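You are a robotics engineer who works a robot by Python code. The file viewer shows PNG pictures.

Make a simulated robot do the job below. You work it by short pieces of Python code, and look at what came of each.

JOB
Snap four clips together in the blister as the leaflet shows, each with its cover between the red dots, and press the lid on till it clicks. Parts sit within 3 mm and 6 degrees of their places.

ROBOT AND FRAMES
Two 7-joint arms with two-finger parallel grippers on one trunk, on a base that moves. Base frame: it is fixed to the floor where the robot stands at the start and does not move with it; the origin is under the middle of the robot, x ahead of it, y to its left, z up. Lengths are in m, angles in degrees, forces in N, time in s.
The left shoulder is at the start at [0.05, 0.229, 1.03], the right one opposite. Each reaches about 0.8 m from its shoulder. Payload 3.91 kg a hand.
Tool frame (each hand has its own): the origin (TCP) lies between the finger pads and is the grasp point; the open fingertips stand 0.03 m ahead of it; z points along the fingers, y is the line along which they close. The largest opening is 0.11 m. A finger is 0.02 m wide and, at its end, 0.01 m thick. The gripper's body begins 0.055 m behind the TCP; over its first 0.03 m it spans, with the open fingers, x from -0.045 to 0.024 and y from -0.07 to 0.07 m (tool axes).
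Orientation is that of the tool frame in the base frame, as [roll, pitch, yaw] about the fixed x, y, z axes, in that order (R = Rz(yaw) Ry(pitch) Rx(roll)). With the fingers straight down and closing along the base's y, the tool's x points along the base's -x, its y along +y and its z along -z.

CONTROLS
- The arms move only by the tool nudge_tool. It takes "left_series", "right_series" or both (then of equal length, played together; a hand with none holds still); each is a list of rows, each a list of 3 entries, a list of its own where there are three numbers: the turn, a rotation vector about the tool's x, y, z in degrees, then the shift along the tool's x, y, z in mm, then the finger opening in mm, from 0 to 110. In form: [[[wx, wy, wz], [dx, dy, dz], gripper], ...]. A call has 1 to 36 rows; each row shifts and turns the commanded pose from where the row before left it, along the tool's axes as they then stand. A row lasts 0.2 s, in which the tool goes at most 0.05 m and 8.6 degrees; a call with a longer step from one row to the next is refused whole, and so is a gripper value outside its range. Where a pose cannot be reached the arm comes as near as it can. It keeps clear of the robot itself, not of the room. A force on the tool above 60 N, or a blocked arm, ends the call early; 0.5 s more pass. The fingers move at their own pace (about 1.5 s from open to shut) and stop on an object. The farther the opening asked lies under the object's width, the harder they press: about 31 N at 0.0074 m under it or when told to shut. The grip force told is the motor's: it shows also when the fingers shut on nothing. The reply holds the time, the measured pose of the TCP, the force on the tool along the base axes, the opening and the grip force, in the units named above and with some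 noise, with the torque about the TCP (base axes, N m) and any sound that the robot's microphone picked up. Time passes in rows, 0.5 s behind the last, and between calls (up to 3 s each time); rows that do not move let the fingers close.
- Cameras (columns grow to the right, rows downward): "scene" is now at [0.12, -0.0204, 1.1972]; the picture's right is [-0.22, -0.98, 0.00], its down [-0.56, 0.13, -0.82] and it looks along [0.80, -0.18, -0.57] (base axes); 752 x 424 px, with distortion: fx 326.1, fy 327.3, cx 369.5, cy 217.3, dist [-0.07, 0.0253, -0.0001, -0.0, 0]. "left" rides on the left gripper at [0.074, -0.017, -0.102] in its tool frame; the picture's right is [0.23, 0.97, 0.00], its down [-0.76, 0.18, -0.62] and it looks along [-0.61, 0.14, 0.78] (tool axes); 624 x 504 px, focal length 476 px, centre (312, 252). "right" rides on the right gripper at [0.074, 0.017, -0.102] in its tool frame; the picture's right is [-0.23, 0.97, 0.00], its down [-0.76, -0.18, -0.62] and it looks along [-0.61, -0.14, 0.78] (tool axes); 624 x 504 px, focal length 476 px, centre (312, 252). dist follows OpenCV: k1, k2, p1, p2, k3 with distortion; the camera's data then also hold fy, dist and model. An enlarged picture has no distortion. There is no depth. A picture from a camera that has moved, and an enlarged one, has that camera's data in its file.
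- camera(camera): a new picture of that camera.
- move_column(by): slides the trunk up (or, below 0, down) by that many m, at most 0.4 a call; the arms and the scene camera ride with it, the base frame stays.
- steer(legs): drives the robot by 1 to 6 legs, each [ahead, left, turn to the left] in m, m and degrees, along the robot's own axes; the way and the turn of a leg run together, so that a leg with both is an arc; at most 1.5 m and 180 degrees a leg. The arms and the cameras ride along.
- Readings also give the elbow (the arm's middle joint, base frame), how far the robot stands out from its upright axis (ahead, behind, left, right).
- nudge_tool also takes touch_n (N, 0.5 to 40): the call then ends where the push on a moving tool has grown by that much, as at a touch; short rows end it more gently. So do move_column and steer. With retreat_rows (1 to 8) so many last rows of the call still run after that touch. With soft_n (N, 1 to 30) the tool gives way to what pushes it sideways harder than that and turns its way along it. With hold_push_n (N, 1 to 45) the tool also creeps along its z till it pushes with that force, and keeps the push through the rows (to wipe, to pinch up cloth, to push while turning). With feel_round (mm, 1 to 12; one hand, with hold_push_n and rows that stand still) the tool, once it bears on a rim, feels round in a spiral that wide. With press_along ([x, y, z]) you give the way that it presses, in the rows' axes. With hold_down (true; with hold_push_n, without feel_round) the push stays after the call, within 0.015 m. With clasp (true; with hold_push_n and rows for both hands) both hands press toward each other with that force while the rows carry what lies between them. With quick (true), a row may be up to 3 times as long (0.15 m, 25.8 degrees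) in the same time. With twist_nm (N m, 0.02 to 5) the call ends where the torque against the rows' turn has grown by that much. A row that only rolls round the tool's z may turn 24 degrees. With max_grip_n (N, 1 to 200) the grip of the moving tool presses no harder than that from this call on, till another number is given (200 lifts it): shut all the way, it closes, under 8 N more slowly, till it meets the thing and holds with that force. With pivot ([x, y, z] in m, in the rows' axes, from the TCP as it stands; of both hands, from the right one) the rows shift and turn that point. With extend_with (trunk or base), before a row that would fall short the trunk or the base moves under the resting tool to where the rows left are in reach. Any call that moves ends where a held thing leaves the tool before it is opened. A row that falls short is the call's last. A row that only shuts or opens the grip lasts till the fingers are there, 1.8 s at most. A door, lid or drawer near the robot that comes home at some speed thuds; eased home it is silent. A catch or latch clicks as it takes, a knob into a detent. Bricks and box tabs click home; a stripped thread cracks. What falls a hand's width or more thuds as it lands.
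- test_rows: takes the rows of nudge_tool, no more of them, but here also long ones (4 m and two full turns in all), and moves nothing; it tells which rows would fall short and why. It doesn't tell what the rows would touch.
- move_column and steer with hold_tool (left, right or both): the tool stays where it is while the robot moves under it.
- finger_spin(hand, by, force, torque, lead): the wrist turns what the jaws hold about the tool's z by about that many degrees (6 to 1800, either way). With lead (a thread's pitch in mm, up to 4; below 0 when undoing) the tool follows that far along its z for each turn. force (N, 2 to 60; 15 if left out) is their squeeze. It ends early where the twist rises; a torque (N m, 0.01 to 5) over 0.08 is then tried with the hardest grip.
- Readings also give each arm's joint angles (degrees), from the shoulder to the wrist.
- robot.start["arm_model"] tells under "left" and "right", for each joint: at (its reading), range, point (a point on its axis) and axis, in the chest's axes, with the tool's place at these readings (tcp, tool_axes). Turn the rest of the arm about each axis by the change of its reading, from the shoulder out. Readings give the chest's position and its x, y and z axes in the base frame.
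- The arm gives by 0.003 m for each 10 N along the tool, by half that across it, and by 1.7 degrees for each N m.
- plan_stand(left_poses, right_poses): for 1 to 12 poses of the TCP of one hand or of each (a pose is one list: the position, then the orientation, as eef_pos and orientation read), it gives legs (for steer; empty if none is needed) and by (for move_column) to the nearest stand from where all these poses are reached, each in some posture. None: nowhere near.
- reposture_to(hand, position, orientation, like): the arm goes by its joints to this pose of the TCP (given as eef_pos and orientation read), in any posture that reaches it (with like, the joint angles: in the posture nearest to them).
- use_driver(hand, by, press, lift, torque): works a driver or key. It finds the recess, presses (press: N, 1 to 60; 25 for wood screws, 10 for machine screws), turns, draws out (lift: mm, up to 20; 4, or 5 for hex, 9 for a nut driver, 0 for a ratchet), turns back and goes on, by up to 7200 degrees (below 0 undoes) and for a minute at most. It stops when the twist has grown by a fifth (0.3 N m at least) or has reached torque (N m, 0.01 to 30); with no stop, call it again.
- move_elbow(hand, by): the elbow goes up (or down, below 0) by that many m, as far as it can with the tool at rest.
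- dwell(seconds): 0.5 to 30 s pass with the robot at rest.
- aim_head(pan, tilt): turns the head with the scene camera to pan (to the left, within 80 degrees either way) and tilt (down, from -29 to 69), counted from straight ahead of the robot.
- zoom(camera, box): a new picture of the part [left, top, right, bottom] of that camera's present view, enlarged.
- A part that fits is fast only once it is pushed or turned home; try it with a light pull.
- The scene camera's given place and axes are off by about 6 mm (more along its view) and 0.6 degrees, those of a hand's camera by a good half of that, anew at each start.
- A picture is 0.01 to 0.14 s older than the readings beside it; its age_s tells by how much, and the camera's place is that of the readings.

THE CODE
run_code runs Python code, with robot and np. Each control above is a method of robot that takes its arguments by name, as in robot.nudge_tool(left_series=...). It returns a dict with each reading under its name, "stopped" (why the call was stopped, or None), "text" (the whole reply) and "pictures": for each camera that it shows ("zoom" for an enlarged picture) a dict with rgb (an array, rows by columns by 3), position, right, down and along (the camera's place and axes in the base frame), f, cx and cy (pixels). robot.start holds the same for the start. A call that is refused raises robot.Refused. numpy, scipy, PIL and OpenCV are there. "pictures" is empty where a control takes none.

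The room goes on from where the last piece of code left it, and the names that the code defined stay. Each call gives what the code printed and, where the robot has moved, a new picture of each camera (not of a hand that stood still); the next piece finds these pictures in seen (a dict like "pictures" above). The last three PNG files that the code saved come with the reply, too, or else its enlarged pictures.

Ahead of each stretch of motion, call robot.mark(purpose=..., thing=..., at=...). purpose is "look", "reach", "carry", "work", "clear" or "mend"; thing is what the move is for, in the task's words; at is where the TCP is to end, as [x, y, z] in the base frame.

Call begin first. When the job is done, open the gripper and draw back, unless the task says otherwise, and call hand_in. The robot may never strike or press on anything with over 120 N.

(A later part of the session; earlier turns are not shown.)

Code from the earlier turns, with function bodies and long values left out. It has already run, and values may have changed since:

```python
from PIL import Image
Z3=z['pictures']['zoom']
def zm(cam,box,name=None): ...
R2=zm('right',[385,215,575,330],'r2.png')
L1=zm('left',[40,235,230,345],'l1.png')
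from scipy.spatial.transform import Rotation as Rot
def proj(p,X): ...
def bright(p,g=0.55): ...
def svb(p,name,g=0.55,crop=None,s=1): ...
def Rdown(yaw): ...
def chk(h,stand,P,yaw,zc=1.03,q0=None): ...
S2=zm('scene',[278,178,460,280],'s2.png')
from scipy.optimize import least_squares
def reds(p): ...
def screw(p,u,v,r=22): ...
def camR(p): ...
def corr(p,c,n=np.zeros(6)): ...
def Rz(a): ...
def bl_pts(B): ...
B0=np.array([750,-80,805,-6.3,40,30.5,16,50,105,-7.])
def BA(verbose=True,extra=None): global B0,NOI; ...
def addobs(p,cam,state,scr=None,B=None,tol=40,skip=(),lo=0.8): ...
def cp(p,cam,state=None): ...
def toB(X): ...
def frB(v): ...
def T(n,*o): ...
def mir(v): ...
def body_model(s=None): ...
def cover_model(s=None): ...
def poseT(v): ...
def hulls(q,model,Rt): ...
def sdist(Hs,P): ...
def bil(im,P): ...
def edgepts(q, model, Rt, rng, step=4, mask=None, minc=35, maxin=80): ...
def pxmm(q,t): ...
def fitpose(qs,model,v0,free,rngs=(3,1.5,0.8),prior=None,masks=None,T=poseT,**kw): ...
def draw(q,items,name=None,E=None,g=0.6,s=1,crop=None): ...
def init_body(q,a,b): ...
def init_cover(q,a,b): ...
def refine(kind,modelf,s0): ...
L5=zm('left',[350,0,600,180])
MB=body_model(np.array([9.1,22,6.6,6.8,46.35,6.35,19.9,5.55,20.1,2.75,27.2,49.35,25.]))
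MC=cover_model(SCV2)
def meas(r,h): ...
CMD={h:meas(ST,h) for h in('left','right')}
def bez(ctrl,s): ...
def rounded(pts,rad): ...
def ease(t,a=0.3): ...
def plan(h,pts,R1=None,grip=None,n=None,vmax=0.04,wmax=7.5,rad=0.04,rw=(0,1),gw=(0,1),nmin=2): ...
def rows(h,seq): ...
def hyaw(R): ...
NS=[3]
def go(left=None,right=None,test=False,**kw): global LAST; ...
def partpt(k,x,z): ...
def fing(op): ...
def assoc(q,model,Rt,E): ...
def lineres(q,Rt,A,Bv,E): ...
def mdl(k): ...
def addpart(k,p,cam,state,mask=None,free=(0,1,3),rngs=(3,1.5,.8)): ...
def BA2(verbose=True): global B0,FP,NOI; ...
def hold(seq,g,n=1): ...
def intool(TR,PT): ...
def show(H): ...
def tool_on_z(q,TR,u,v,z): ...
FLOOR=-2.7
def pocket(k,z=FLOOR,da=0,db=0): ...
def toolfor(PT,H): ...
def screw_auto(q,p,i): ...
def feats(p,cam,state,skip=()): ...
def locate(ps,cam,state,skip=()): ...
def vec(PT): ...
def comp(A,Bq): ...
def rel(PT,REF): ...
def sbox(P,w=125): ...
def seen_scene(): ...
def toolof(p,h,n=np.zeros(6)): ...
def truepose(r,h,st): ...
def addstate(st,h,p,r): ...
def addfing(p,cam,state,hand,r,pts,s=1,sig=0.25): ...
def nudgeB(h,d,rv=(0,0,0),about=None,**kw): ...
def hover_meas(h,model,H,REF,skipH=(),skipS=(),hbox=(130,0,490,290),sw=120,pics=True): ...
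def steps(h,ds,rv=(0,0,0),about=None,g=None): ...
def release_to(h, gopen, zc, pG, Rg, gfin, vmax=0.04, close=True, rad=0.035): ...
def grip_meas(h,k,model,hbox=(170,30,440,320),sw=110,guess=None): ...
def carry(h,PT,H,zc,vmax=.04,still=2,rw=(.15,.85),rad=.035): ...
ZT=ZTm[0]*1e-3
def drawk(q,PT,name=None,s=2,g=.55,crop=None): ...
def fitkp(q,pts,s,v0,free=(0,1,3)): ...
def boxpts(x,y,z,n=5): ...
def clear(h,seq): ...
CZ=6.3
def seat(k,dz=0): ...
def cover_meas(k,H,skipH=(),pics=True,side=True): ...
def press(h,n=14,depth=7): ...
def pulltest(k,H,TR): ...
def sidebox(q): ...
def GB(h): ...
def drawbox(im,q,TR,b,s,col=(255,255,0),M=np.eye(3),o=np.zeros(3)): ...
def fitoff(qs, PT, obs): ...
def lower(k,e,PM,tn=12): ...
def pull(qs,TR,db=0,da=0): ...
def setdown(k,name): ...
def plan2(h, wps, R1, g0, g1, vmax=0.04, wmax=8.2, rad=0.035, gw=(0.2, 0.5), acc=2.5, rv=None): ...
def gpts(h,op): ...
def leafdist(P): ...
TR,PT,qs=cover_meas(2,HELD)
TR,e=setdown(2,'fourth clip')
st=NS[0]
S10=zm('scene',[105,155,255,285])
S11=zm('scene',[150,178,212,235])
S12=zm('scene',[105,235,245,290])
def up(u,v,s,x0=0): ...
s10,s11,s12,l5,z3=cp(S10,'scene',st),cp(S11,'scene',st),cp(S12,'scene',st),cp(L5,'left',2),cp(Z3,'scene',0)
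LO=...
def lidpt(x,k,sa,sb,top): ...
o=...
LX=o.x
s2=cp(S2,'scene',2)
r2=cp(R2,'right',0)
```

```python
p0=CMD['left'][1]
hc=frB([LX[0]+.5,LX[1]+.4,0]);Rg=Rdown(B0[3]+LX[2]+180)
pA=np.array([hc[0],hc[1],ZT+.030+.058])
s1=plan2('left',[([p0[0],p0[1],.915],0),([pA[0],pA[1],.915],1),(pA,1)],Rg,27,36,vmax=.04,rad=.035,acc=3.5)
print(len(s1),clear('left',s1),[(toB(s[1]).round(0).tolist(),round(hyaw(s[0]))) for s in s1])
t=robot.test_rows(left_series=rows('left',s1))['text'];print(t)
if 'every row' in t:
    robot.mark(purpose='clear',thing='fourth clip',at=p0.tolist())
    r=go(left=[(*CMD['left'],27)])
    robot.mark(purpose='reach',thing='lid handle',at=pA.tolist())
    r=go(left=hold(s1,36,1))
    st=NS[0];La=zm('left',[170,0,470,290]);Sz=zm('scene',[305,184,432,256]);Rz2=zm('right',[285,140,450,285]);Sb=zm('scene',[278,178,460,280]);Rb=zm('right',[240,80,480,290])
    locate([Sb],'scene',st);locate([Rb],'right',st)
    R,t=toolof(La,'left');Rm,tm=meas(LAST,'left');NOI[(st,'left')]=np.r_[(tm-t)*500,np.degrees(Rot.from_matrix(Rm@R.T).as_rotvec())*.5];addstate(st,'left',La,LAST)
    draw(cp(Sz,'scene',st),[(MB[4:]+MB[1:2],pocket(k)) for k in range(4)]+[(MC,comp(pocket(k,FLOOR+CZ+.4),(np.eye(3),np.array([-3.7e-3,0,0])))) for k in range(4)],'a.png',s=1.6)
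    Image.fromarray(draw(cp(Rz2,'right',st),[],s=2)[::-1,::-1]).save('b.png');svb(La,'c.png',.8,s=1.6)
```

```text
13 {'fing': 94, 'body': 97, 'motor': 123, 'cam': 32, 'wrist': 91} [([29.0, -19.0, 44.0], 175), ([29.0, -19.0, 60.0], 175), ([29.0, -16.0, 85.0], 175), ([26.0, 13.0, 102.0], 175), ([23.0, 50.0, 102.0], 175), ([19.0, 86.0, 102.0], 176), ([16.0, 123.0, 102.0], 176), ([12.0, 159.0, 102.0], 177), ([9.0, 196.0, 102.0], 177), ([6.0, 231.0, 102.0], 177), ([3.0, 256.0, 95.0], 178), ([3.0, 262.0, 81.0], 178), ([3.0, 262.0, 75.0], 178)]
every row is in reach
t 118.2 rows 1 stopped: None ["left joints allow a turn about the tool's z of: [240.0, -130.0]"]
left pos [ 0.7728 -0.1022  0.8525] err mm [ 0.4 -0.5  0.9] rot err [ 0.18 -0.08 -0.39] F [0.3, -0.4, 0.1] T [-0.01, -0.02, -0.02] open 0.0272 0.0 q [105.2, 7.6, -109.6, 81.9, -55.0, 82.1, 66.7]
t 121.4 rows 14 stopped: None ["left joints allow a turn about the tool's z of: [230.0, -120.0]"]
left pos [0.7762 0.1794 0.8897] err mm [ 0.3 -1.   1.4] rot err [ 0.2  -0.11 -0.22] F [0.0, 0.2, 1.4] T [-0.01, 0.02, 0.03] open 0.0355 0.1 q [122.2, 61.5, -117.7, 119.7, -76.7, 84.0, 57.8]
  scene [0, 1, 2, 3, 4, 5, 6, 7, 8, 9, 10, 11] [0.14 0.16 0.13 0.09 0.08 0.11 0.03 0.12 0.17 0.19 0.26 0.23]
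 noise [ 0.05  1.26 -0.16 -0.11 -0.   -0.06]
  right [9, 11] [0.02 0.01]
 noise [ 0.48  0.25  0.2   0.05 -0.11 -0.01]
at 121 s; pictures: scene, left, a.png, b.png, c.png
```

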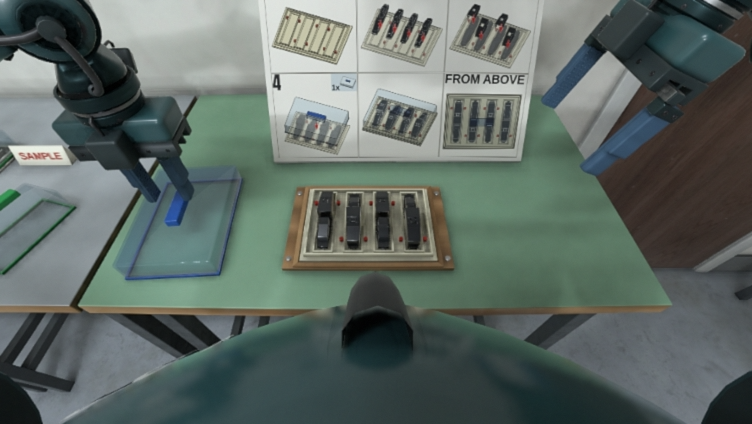

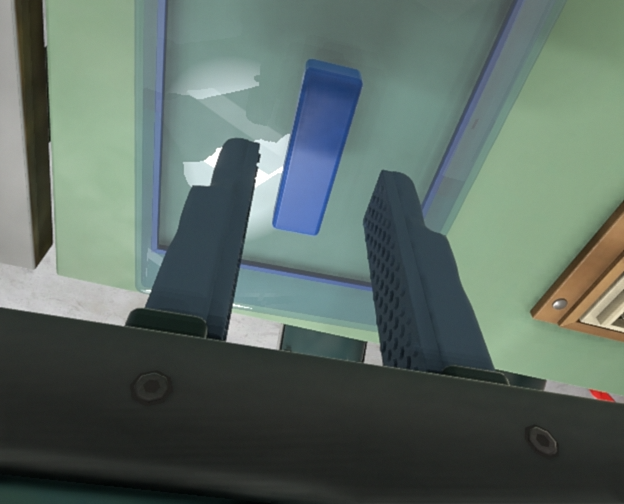

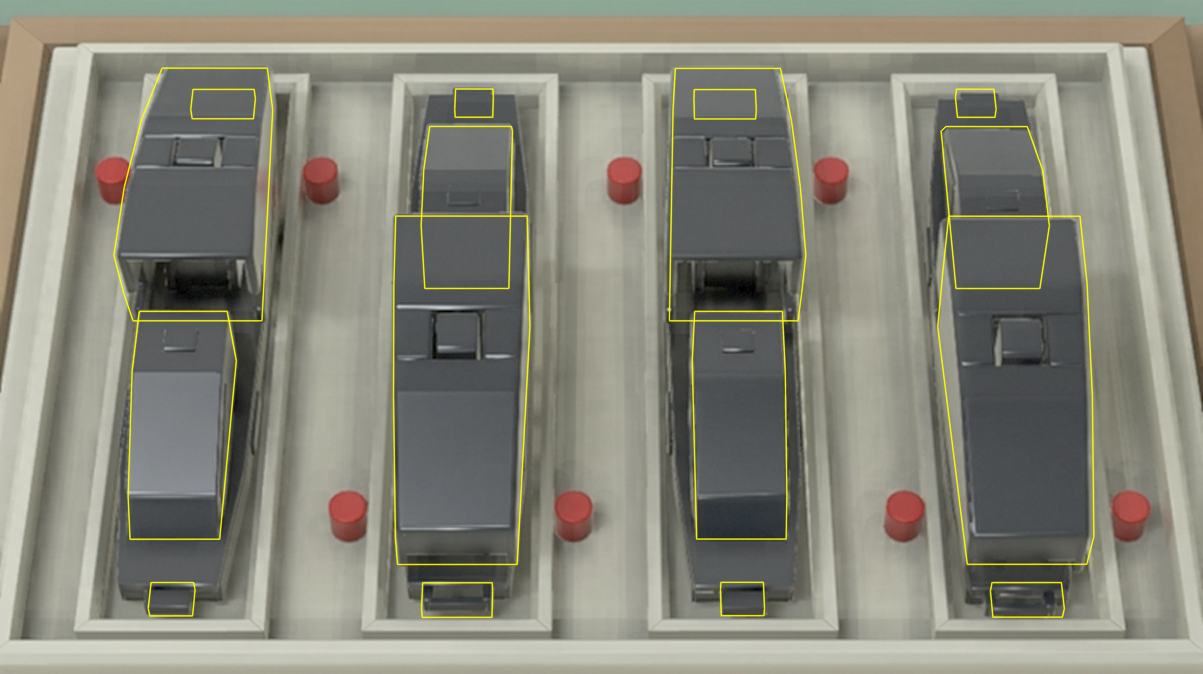

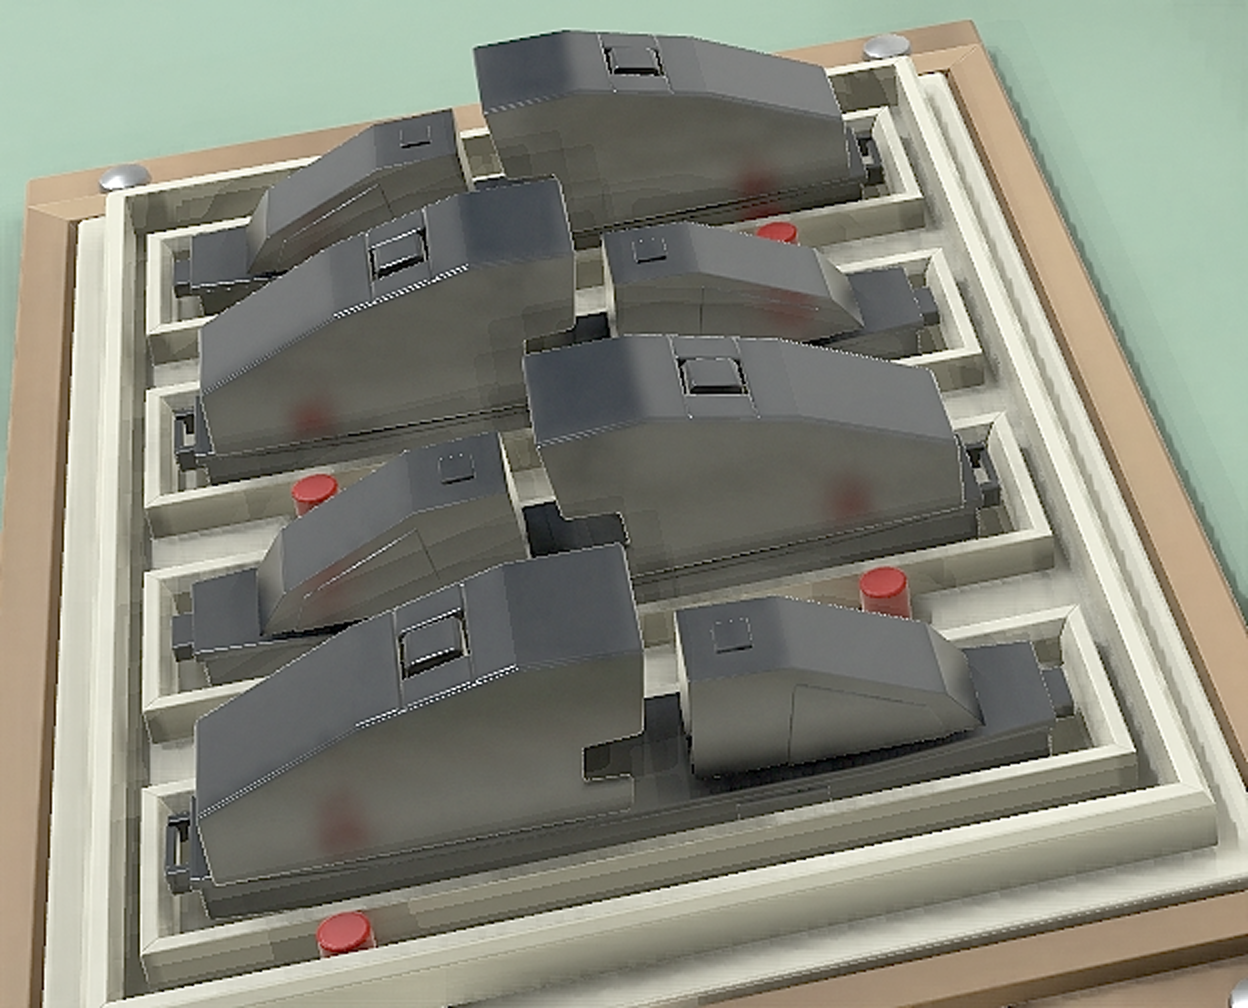

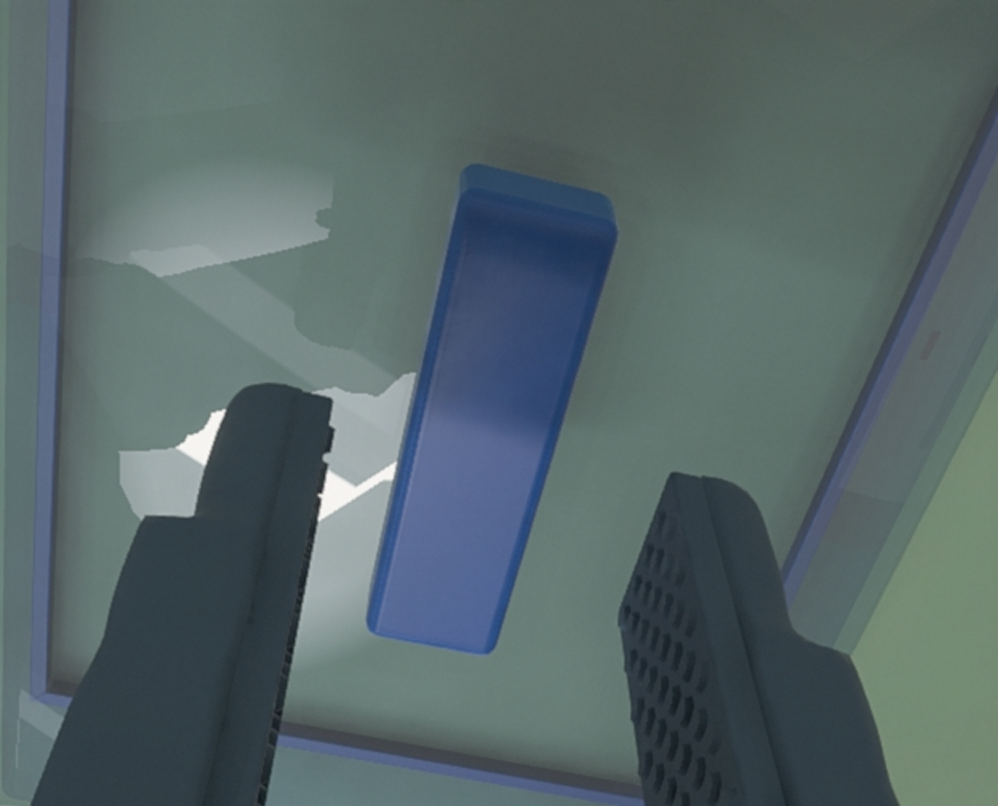

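```python
la=cp(La,'left',st)
LO2=LO+[(la,'h',1,1,1,up(459,187,1.6)),(la,'h',1,-1,1,up(620,222,1.6)),(la,'h',-1,1,1,up(366,631,1.6)),(la,'h',-1,-1,1,up(493,657,1.6)),(la,'h',1,1,0,up(464,161,1.6)),(la,'h',1,-1,0,up(612,194,1.6)),(la,'r',-1,1,1,up(30,694,1.6))]
def lres(x):
    r=[]
    for q,*k,uv in LO2:
        X=lidpt(np.r_[x[:10],0,0],*k)+[0,0,x[10]*1e-3]+(x[11:14]*1e-3 if q is la else 0);r.append((proj(q,X)-uv)/pxmm(q,X))
    return np.concatenate(r+[x[10:11]*.3,x[11:14]*.4])
o=least_squares(lres,np.r_[LX[:10],0,0,0,0],loss='soft_l1',f_scale=.3);print(o.x.round(2),np.abs(o.fun).max().round(2),np.median(np.abs(o.fun)))
LX2=o.x
```

```text
[  3.07 261.88   3.91  88.    62.31   3.54  29.59   8.45  35.09  45.63  -1.04  -0.11   0.15   0.64] 0.82 0.24292258681405748
at 121 s; pictures: none, as the robot has not moved
```

```python
R_,t_=truepose(None,'left',st);CMD['left']=(R_,t_-LX2[11:14]*1e-3)
hc=frB([LX2[0],LX2[1],0]);pG=np.array([hc[0],hc[1],ZT+.030+.0368]);print(pG,CMD['left'][1])
robot.mark(purpose='reach',thing='lid handle',at=pG.tolist())
r=go(left=hold(hold(plan('left',[pG],Rdown(B0[3]+LX2[2]+180),grip=30,vmax=.009),30,1),0))
st=NS[0];La=zm('left',[170,0,470,290]);Lf=robot.camera(camera='left')['pictures']['left'];S10b=zm('scene',[105,155,255,285]);Sb=zm('scene',[278,178,460,280]);locate([Sb],'scene',st)
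R,t=toolof(La,'left');Rm,tm=meas(LAST,'left');NOI[(st,'left')]=np.r_[(tm-t)*500,np.degrees(Rot.from_matrix(Rm@R.T).as_rotvec())*.5];addstate(st,'left',La,LAST)
TR=truepose(None,'left',st)
LIDT=(Rz(B0[3]+LX2[2]),frB([LX2[0],LX2[1],ZT*1e3-B0[2]+LX2[10]*.5]))
def drawlid(q,T_,s=1.5,g=.8):
    im=draw(q,[],s=s,g=g);L,W,hr,hl,hw,z1,z2=LX2[3:10]
    drawbox(im,q,T_,((-L,L),(-W,W),(0,hr)),s);drawbox(im,q,T_,((-hl,hl),(-hw,hw),(z1,z2)),s);return im
HELD=intool(TR,LIDT);print(show(HELD))
Image.fromarray(drawlid(cp(Lf,'left',st),LIDT,2)).save('a.png');Image.fromarray(drawlid(cp(S10b,'scene',st),LIDT,2)[:,280:1240]).save('b.png')
```

```text
[0.7763 0.1807 0.8671] [0.7767 0.1799 0.8892]
t 123.1 rows 6 stopped: None ["left joints allow a turn about the tool's z of: [230.0, -110.0]"]
left pos [0.7773 0.1808 0.8662] err mm [ 1.   0.1 -0.9] rot err [-0.1  -0.1  -0.24] F [0.5, 0.5, -0.8] T [-0.04, 0.0, -0.04] open 0.0168 30.7 q [119.4, 62.0, -118.8, 120.3, -79.6, 81.2, 58.0]
  scene [0, 1, 2, 3, 4, 5, 6, 7, 8, 9, 10, 11] [0.14 0.17 0.11 0.07 0.12 0.14 0.03 0.09 0.17 0.21 0.22 0.25]
 noise [ 0.05  1.26 -0.12 -0.11 -0.   -0.05]
(array([-1.31,  0.28, 66.94]), array([-179.91,   -0.1 ,   -0.34]))
at 123 s; pictures: scene, left, a.png, b.png
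```

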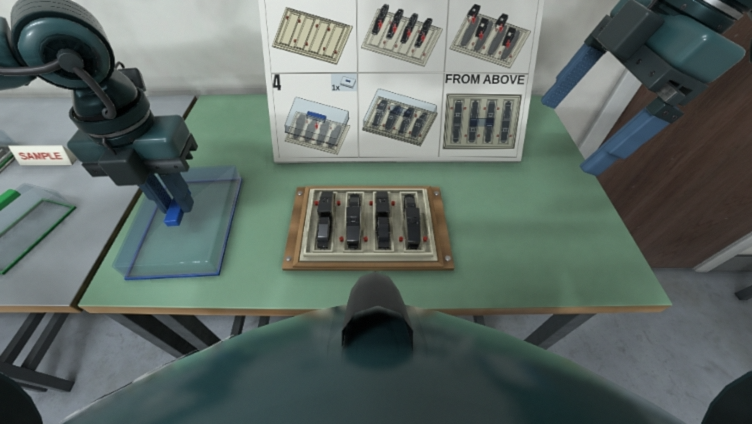

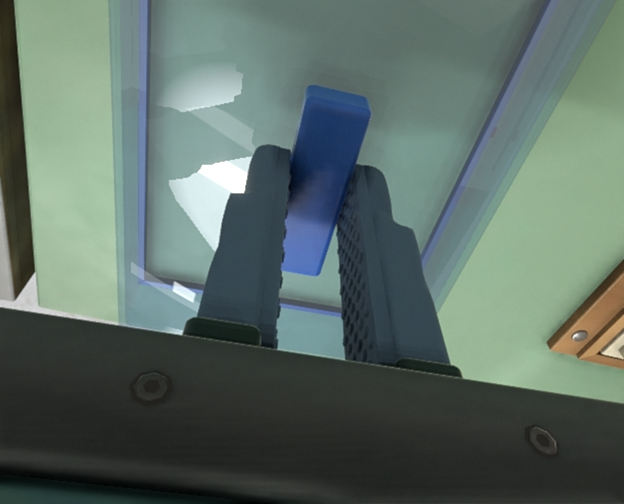

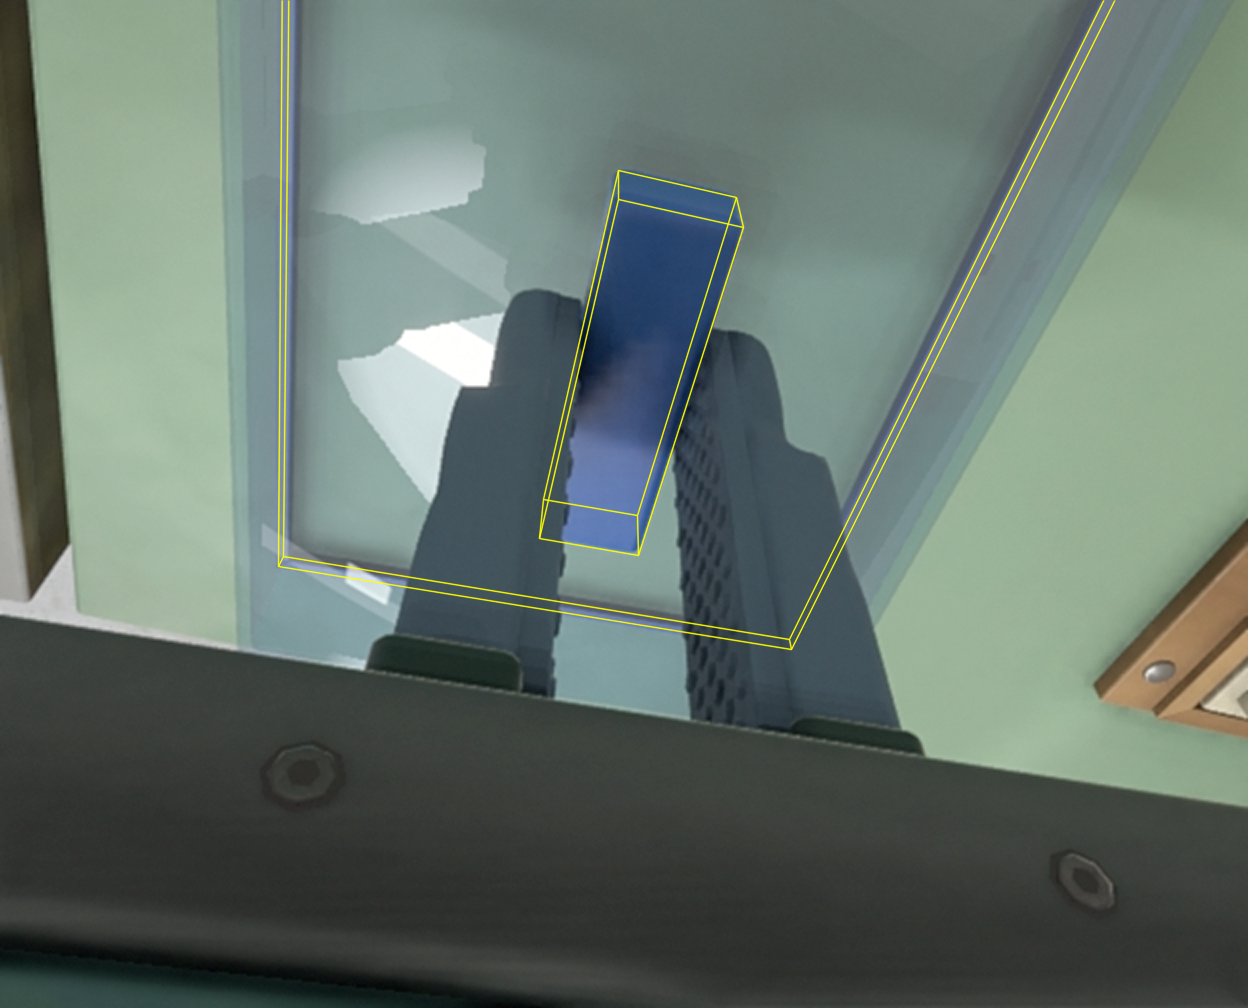

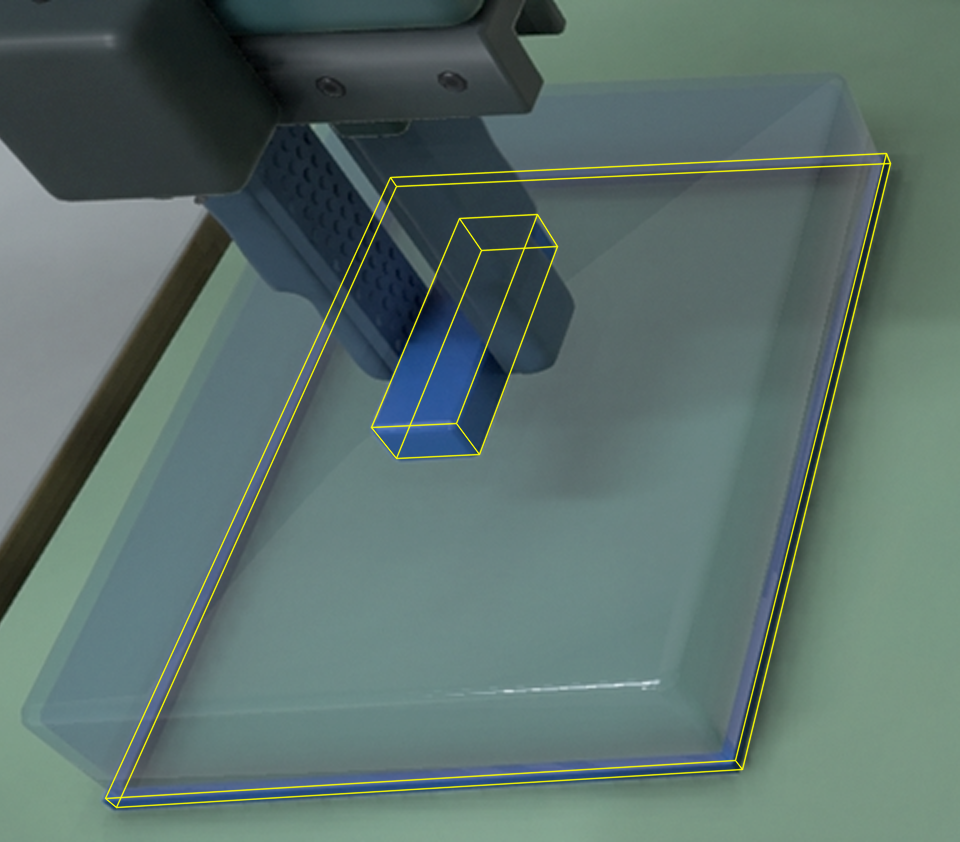

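```python
HELD=(HELD[0],HELD[1]+[0,-.0003,0])
def lidseat(dz=0): return Rz(B0[3]-90),frB([0,0,FLOOR+dz])
CMD['left']=TR;p0=TR[1]
Rt,pt=toolfor(lidseat(11),HELD);zc=.925
seq=hold(plan2('left',[([p0[0],p0[1],zc],0),([pt[0],pt[1],zc],1),(pt,1)],Rt,0,0,vmax=.028,wmax=7,rad=.02,acc=4),0,2)
lp=boxpts((-88,88),(-62,62),(0,35))*1e-3
print(len(seq),clear('left',seq),min(leafdist(toB(lp@comp(s[:2],HELD)[0].T+comp(s[:2],HELD)[1])).min() for s in seq),[(toB(comp(s[:2],HELD)[1]).round(0).tolist(),round(hyaw(s[0]))) for s in seq])
t=robot.test_rows(left_series=rows('left',seq))['text'];print(t)
```

```text
23 {'fing': 114, 'body': 130, 'motor': 161, 'cam': 121, 'wrist': 171} 42.81082212180557 [([3.0, 262.0, -10.0], 177), ([3.0, 262.0, 0.0], 177), ([3.0, 262.0, 17.0], 177), ([3.0, 258.0, 39.0], 176), ([3.0, 240.0, 45.0], 170), ([2.0, 222.0, 45.0], 163), ([2.0, 203.0, 45.0], 156), ([2.0, 185.0, 45.0], 150), ([2.0, 166.0, 45.0], 143), ([1.0, 148.0, 45.0], 137), ([1.0, 130.0, 45.0], 130), ([1.0, 111.0, 45.0], 123), ([1.0, 93.0, 45.0], 117), ([1.0, 74.0, 45.0], 110), ([0.0, 56.0, 45.0], 104), ([0.0, 37.0, 45.0], 97), ([0.0, 19.0, 45.0], 90), ([0.0, 3.0, 38.0], 85), ([0.0, -0.0, 22.0], 84), ([0.0, -0.0, 12.0], 84), ([0.0, -0.0, 8.0], 84), ([0.0, -0.0, 8.0], 84), ([0.0, -0.0, 8.0], 84)]
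every row is in reach
at 123 s; pictures: scene
```

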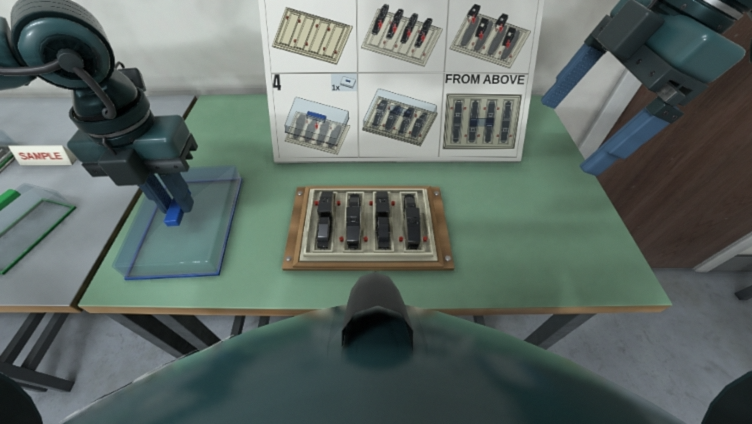

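```python
robot.mark(purpose='carry',thing='lid to the blister',at=pt.tolist())
r=go(left=seq)
def lid_views(H):
    st=NS[0]
    Sb=zm('scene',[278,178,460,280]);Rb=zm('right',[240,80,480,290]);Lf=robot.camera(camera='left')['pictures']['left']
    locate([Sb],'scene',st,skip=range(8));locate([Rb],'right',st,skip=range(8))
    R,t=toolof(Lf,'left');Rm,tm=meas(LAST,'left');NOI[(st,'left')]=np.r_[(tm-t)*500,np.degrees(Rot.from_matrix(Rm@R.T).as_rotvec())*.5];addstate(st,'left',Lf,LAST)
    TR=truepose(None,'left',st);PT=comp(TR,H);print('predicted',rel(PT,lidseat()).round(2))
    return TR,PT,cp(Sb,'scene',st),cp(Rb,'right',st),cp(Lf,'left',st)
TR,PT,qS,qR,qL=lid_views(HELD)
Image.fromarray(drawlid(qS,PT,1.7)).save('a.png');Image.fromarray(drawlid(qR,PT,2)[::-1,::-1]).save('b.png')
```

```text
t 128.0 rows 23 stopped: None ["left joints allow a turn about the tool's z of: [170.0, -220.0]"]
left pos [ 0.744  -0.0801  0.8881] err mm [-1.5  0.5 -0. ] rot err [-0.19  0.13  0.22] F [0.0, 0.6, 0.0] T [-0.01, 0.01, 0.0] open 0.0168 30.7 q [109.0, 16.2, -101.1, 104.2, -73.2, 80.2, -5.0]
  scene [8, 10, 11] [0.02 0.02 0.01]
 noise [ 0.16  0.11 -0.11 -0.01  0.01  0.  ]
  right [9, 11] [0.02 0.02]
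 noise [ 0.46  0.39  0.17  0.06 -0.12  0.01]
predicted [-0.53 -0.09 12.34 -0.14  0.07  0.13]
at 128 s; pictures: scene, left, a.png, b.png
```

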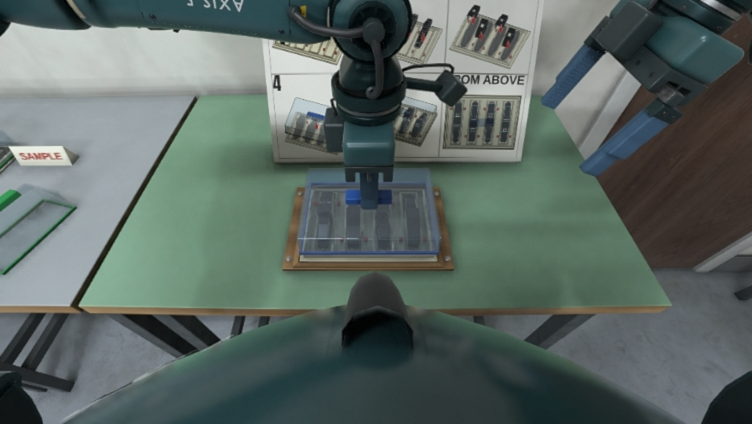

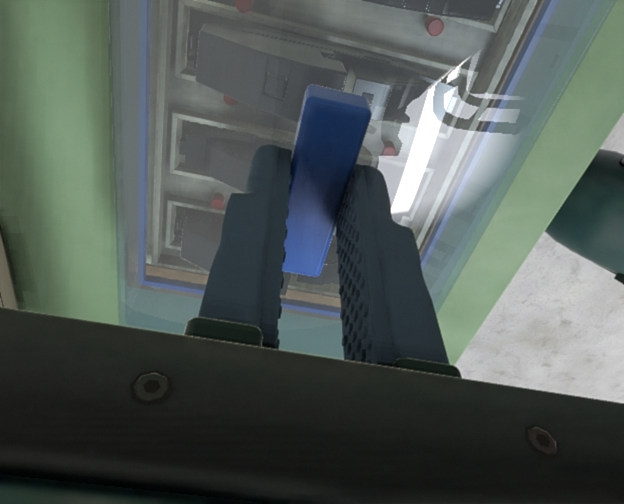

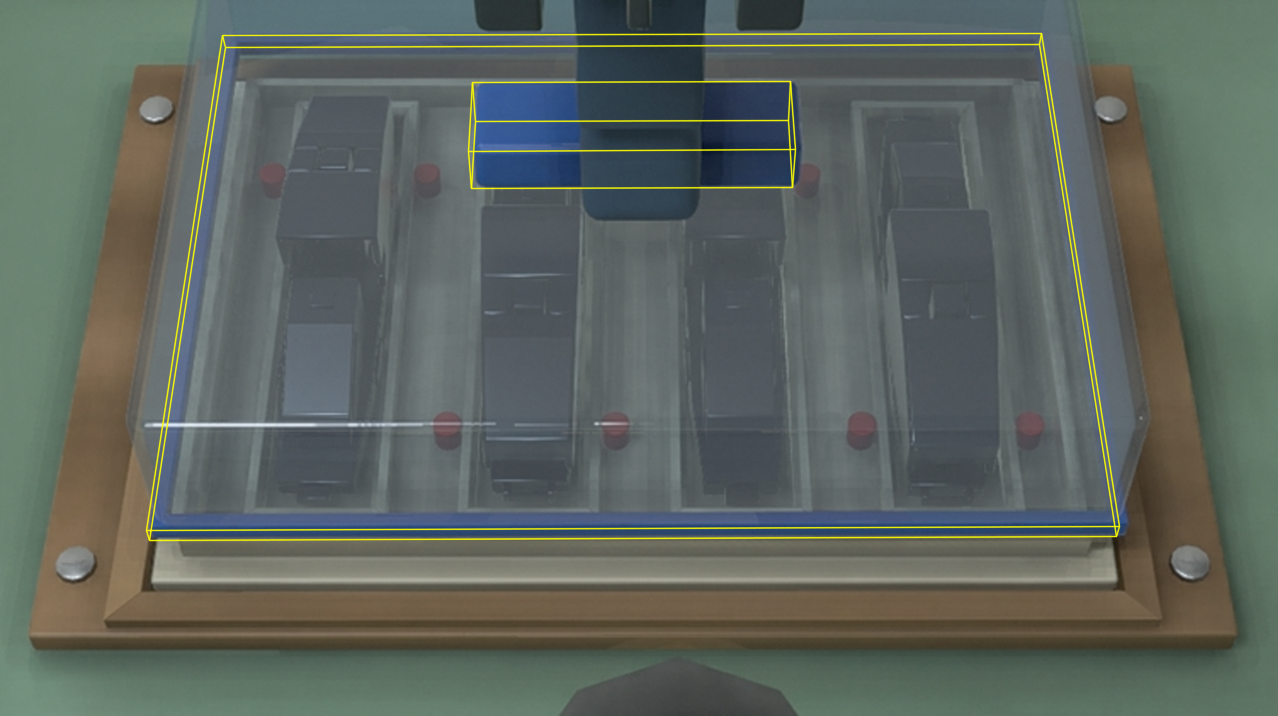

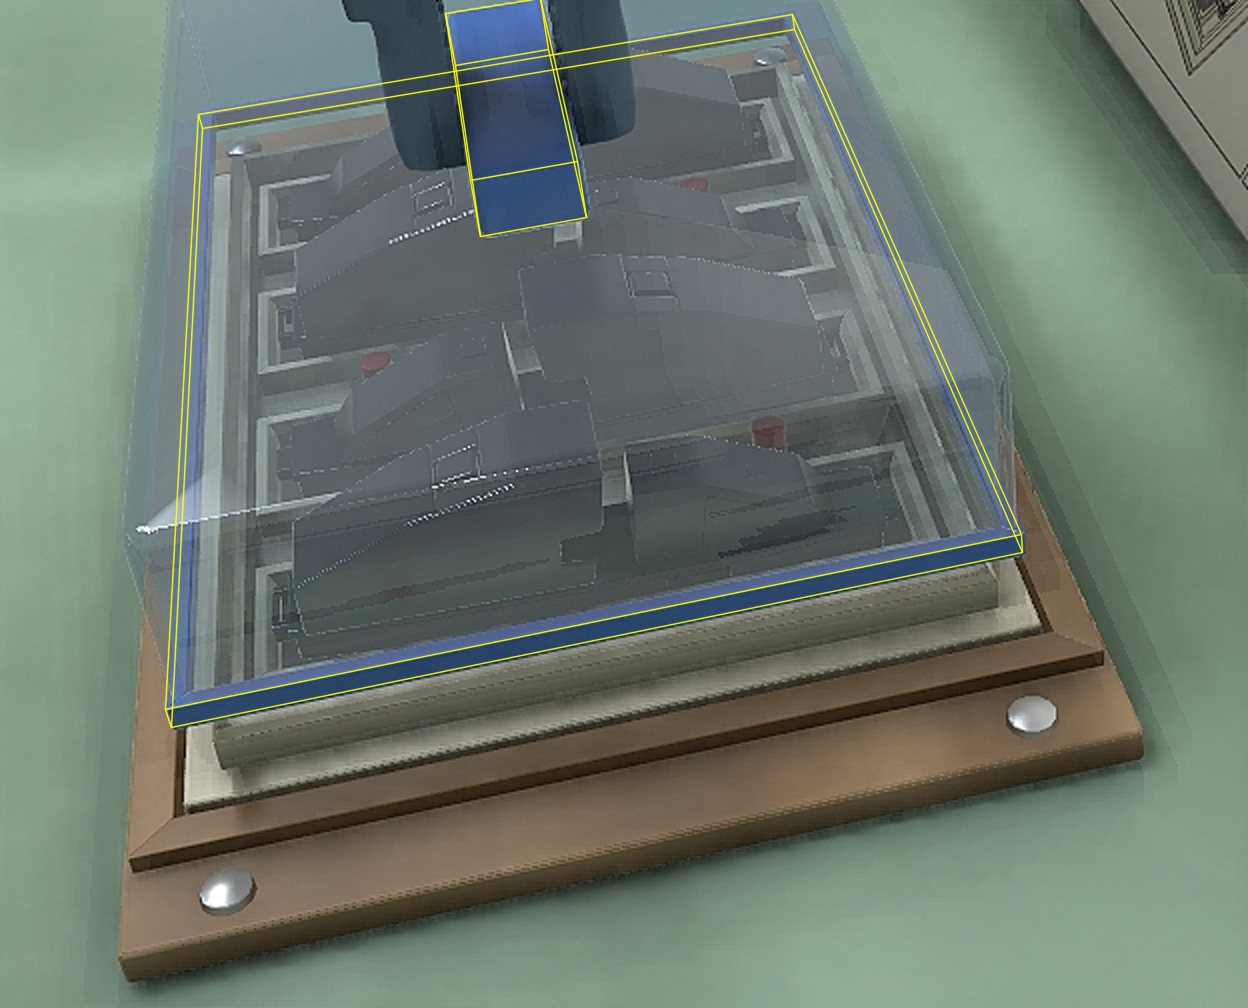

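```python
st=NS[0]
def corners():
    Sa=zm('scene',[280,232,330,272]);Sb_=zm('scene',[410,232,460,272]);Ra=zm('right',[415,105,475,153]);Rb_=zm('right',[255,140,315,188])
    return [cp(Sa,'scene',NS[0]),cp(Sb_,'scene',NS[0]),cp(Ra,'right',NS[0]),cp(Rb_,'right',NS[0])]
CQ=corners()
Image.fromarray(np.hstack([bright(q,.8) for q in CQ[:2]])).save('a.png');Image.fromarray(np.hstack([bright(q,.8)[::-1,::-1] for q in CQ[2:]])).save('b.png')
```

```text
at 128 s; pictures: a.png, b.png
```

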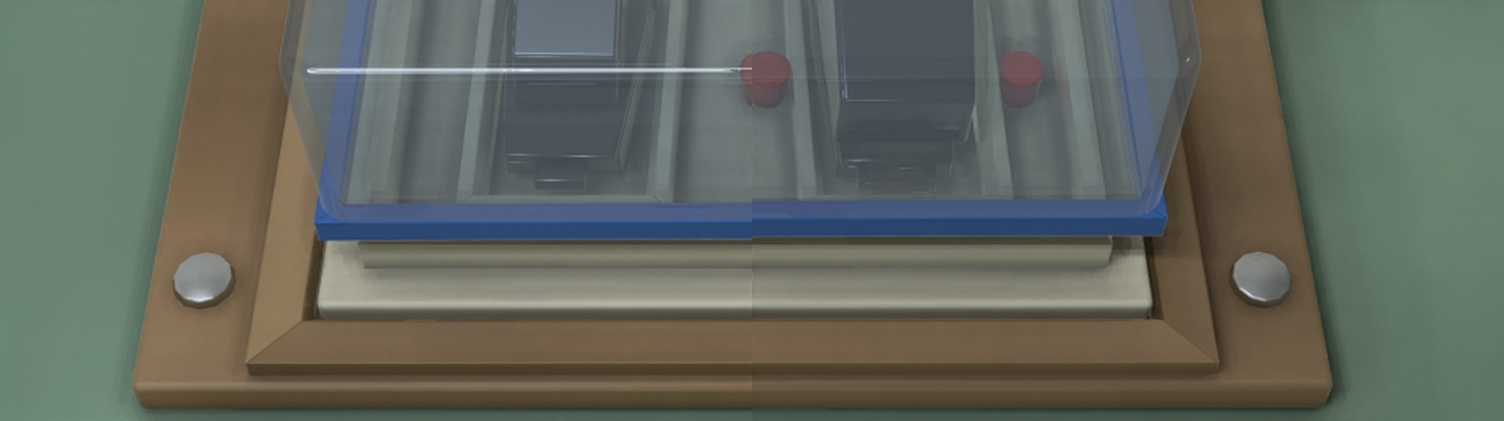

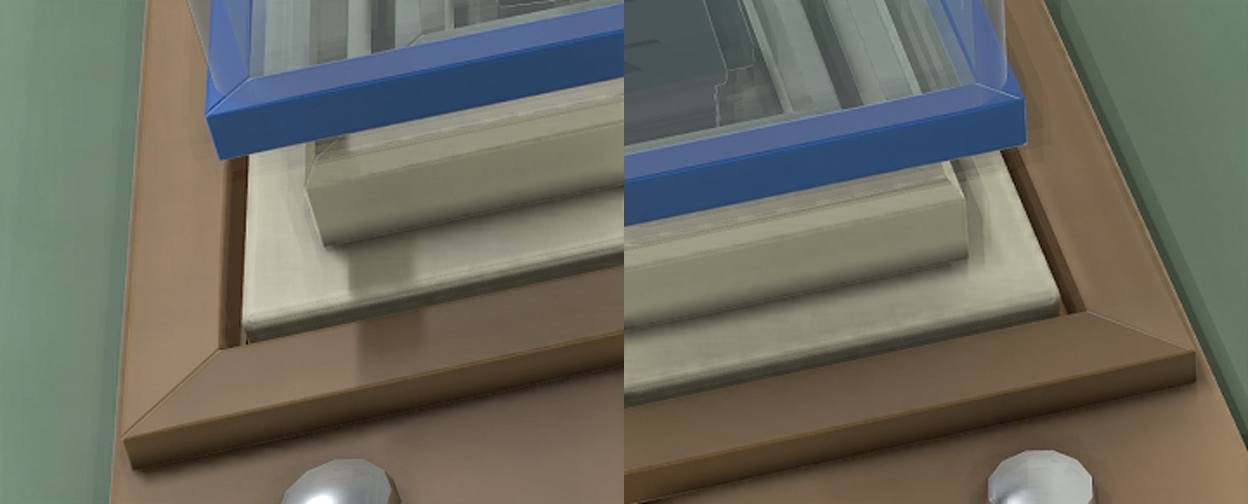

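```python
def fl(u,v): return [623-u,503-v]
def fitlid(CQ,lid,bl,e0):
    def res(x):
        R=Rot.from_rotvec(np.radians(x[3:6])).as_matrix();r=[(x[3:5]-e0[3:5])/.3*.2,(x[6:9]-[62.3,88,3.5])/.5*.2,[(x[2]-e0[2])/1.5*.2]]
        for i,sa,sb,t,uv in lid:
            X=frB(R@[sa*x[6],sb*x[7],t*x[8]]+x[:3]+[0,0,FLOOR]);r.append((proj(CQ[i],X)-uv)/pxmm(CQ[i],X))
        for i,sa,sb,uv in bl:
            X=frB(Rz(x[11])@[sa*x[12],sb*x[13],0]+[x[9],x[10],x[14]]);r.append((proj(CQ[i],X)-uv)/pxmm(CQ[i],X))
        r.append([(x[14]-FLOOR)*.3]);return np.concatenate(r)
    o=least_squares(res,np.r_[e0,62.3,88,3.5,0,0,0,59,85,FLOOR]);x=o.x;print('lid',x[:9].round(2),'blister',x[9:].round(2),np.abs(o.fun).max().round(2));return x
x=fitlid(CQ,[(0,-1,1,0,[319,240]),(0,-1,1,1,[315,221]),(1,-1,-1,0,[411,234]),(1,-1,-1,1,[415,217]),(2,-1,-1,0,fl(219,160)),(2,-1,-1,1,fl(205,117)),(3,1,-1,0,fl(402,143)),(3,1,-1,1,fl(401,97))],
  [(0,-1,1,[365,268]),(1,-1,-1,[356,266]),(2,-1,-1,fl(324,247)),(3,1,-1,fl(343,256))],rel(PT,lidseat()))
```

```text
lid [-0.11 -1.02 12.92 -0.07  0.03  0.13 62.2  88.35  3.9 ] blister [-0.02 -0.48  0.1  58.52 84.81 -2.8 ] 0.16
at 128 s; pictures: none, as the robot has not moved
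```

```python
robot.mark(purpose='carry',thing='lid onto the blister rim',at=toolfor(lidseat(),HELD)[1].tolist())
r=go(left=steps('left',[(.1,.7,-1.5),(0,0,-2.5),(0,0,-2),(0,0,-1.5),(0,0,-1.5),(0,0,-1.5)]+[(0,0,-1)]*8),touch_n=8)
TR,PT,qS,qR,qL=lid_views(HELD);CQ=corners()
Image.fromarray(np.hstack([bright(q,.8) for q in CQ[:2]])).save('a.png');Image.fromarray(np.hstack([bright(q,.8)[::-1,::-1] for q in CQ[2:]])).save('b.png')
```

```text
t 131.2 rows 14 stopped: stopped in row 13 (left hand): the force on the tool changed by as much as was asked; the commanded pose now lies on the row's line, as far along as the tool got ["left joints allow a turn about the tool's z of: [170.0, -220.0]", "stopped in row 13 (left hand): the force on the tool changed by as much as was asked; the commanded pose now lies on the row's line, as far along as the tool got"]
left pos [ 0.7466 -0.0801  0.8772] err mm [ 1.  -0.2  7.6] rot err [-0.1   0.02  0.22] F [0.3, 0.6, 0.6] T [0.08, -0.04, 0.01] open 0.0168 31.1 q [107.9, 16.0, -102.0, 104.4, -74.7, 79.2, -4.7]
  scene [8, 9, 10, 11] [0.03 0.04 0.01 0.04]
 noise [ 0.18  0.24 -0.17 -0.03  0.01 -0.  ]
  right [9, 11] [0.02 0.02]
 noise [ 0.47  0.45  0.06  0.05 -0.11 -0.  ]
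predicted [ 1.24  0.55  0.34 -0.07 -0.04  0.17]
at 131 s; pictures: scene, left, a.png, b.png
```

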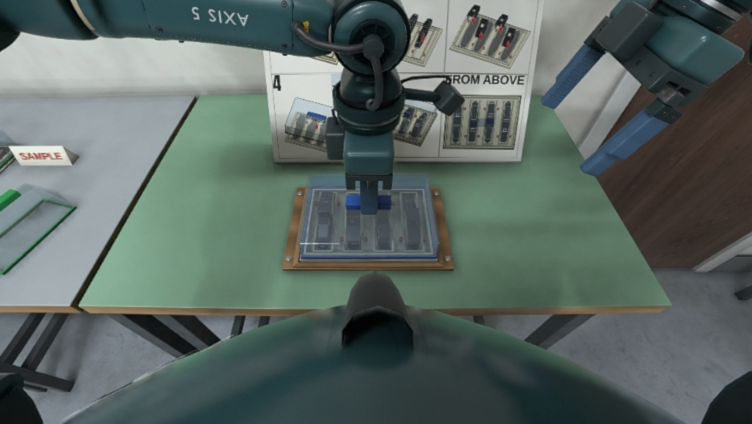

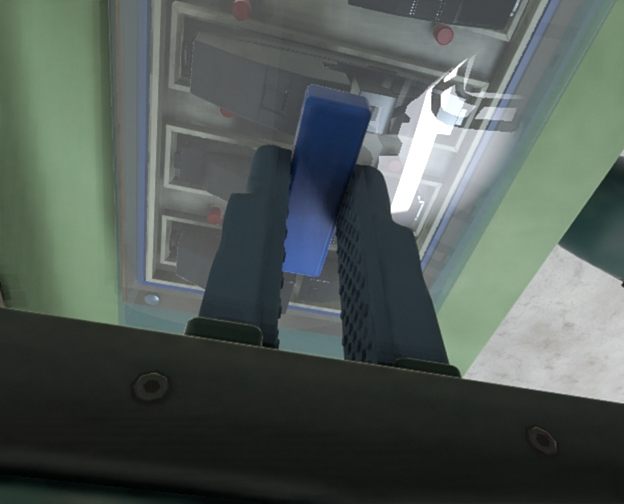

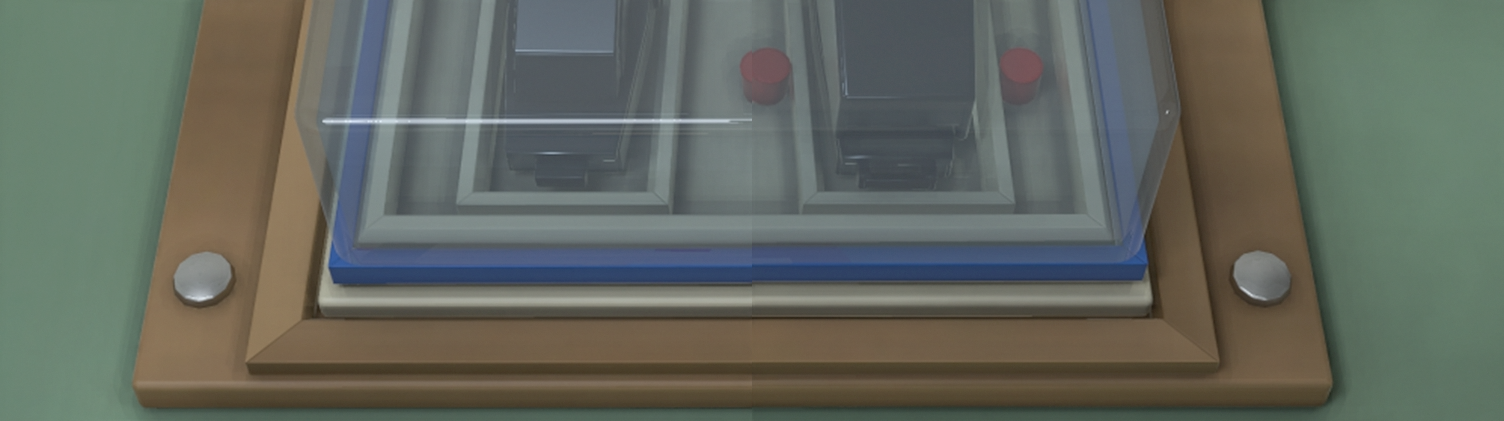

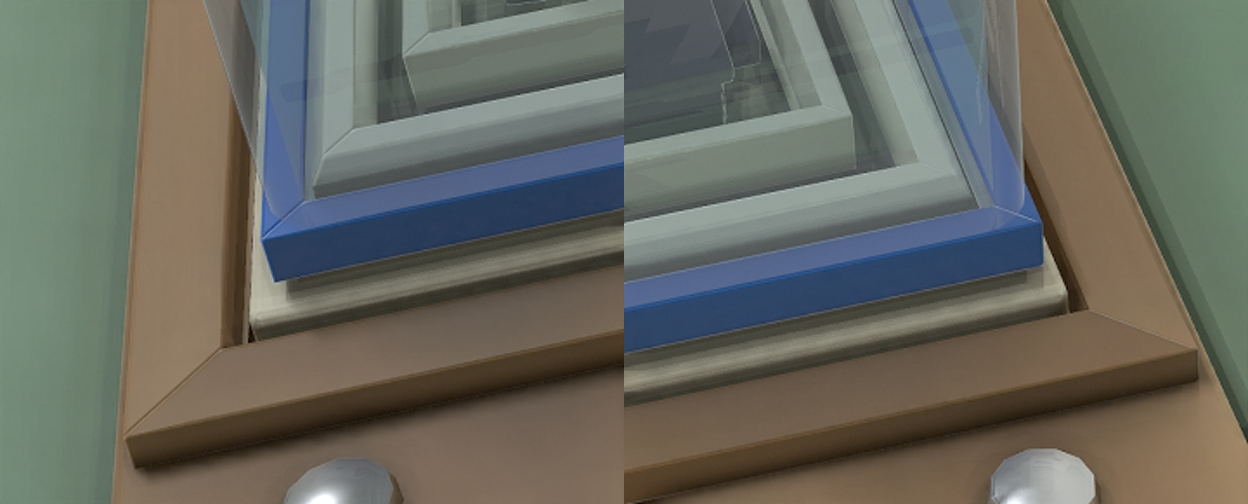

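```python
CMD['left']=(CMD['left'][0],TR[1])
robot.mark(purpose='work',thing='press the lid on till it clicks',at=(TR[1]-[0,0,.001]).tolist())
r=go(left=steps('left',[(0,0,-1.5)]*10),touch_n=25)
TR,PT,qS,qR,qL=lid_views(HELD);CQ=corners()
Image.fromarray(np.hstack([bright(q,.8) for q in CQ[:2]])).save('a.png');Image.fromarray(np.hstack([bright(q,.8)[::-1,::-1] for q in CQ[2:]])).save('b.png')
```

```text
t 133.6 rows 10 stopped: stopped in row 10 (left hand): the force on the tool changed by as much as was asked; the commanded pose now lies on the row's line, as far along as the tool got ["left joints allow a turn about the tool's z of: [170.0, -210.0]", 'heard: snap', "stopped in row 10 (left hand): the force on the tool changed by as much as was asked; the commanded pose now lies on the row's line, as far along as the tool got"]
left pos [ 0.7452 -0.0807  0.8775] err mm [-1.5 -0.6 15. ] rot err [-0.2   0.03  0.22] F [-3.2, 0.3, 3.4] T [0.0, -0.06, 0.05] open 0.0168 31.2 q [107.7, 16.1, -101.9, 104.6, -75.0, 79.2, -4.6]
  scene [8, 9, 10, 11] [0.03 0.04 0.02 0.04]
 noise [-0.02  0.23 -0.21 -0.02  0.01  0.  ]
  right [9, 11] [0.01 0.02]
 noise [ 0.53  0.37  0.09  0.06 -0.04 -0.08]
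predicted [ 0.7  -0.2   0.03 -0.16  0.    0.18]
at 134 s; pictures: scene, a.png, b.png
```

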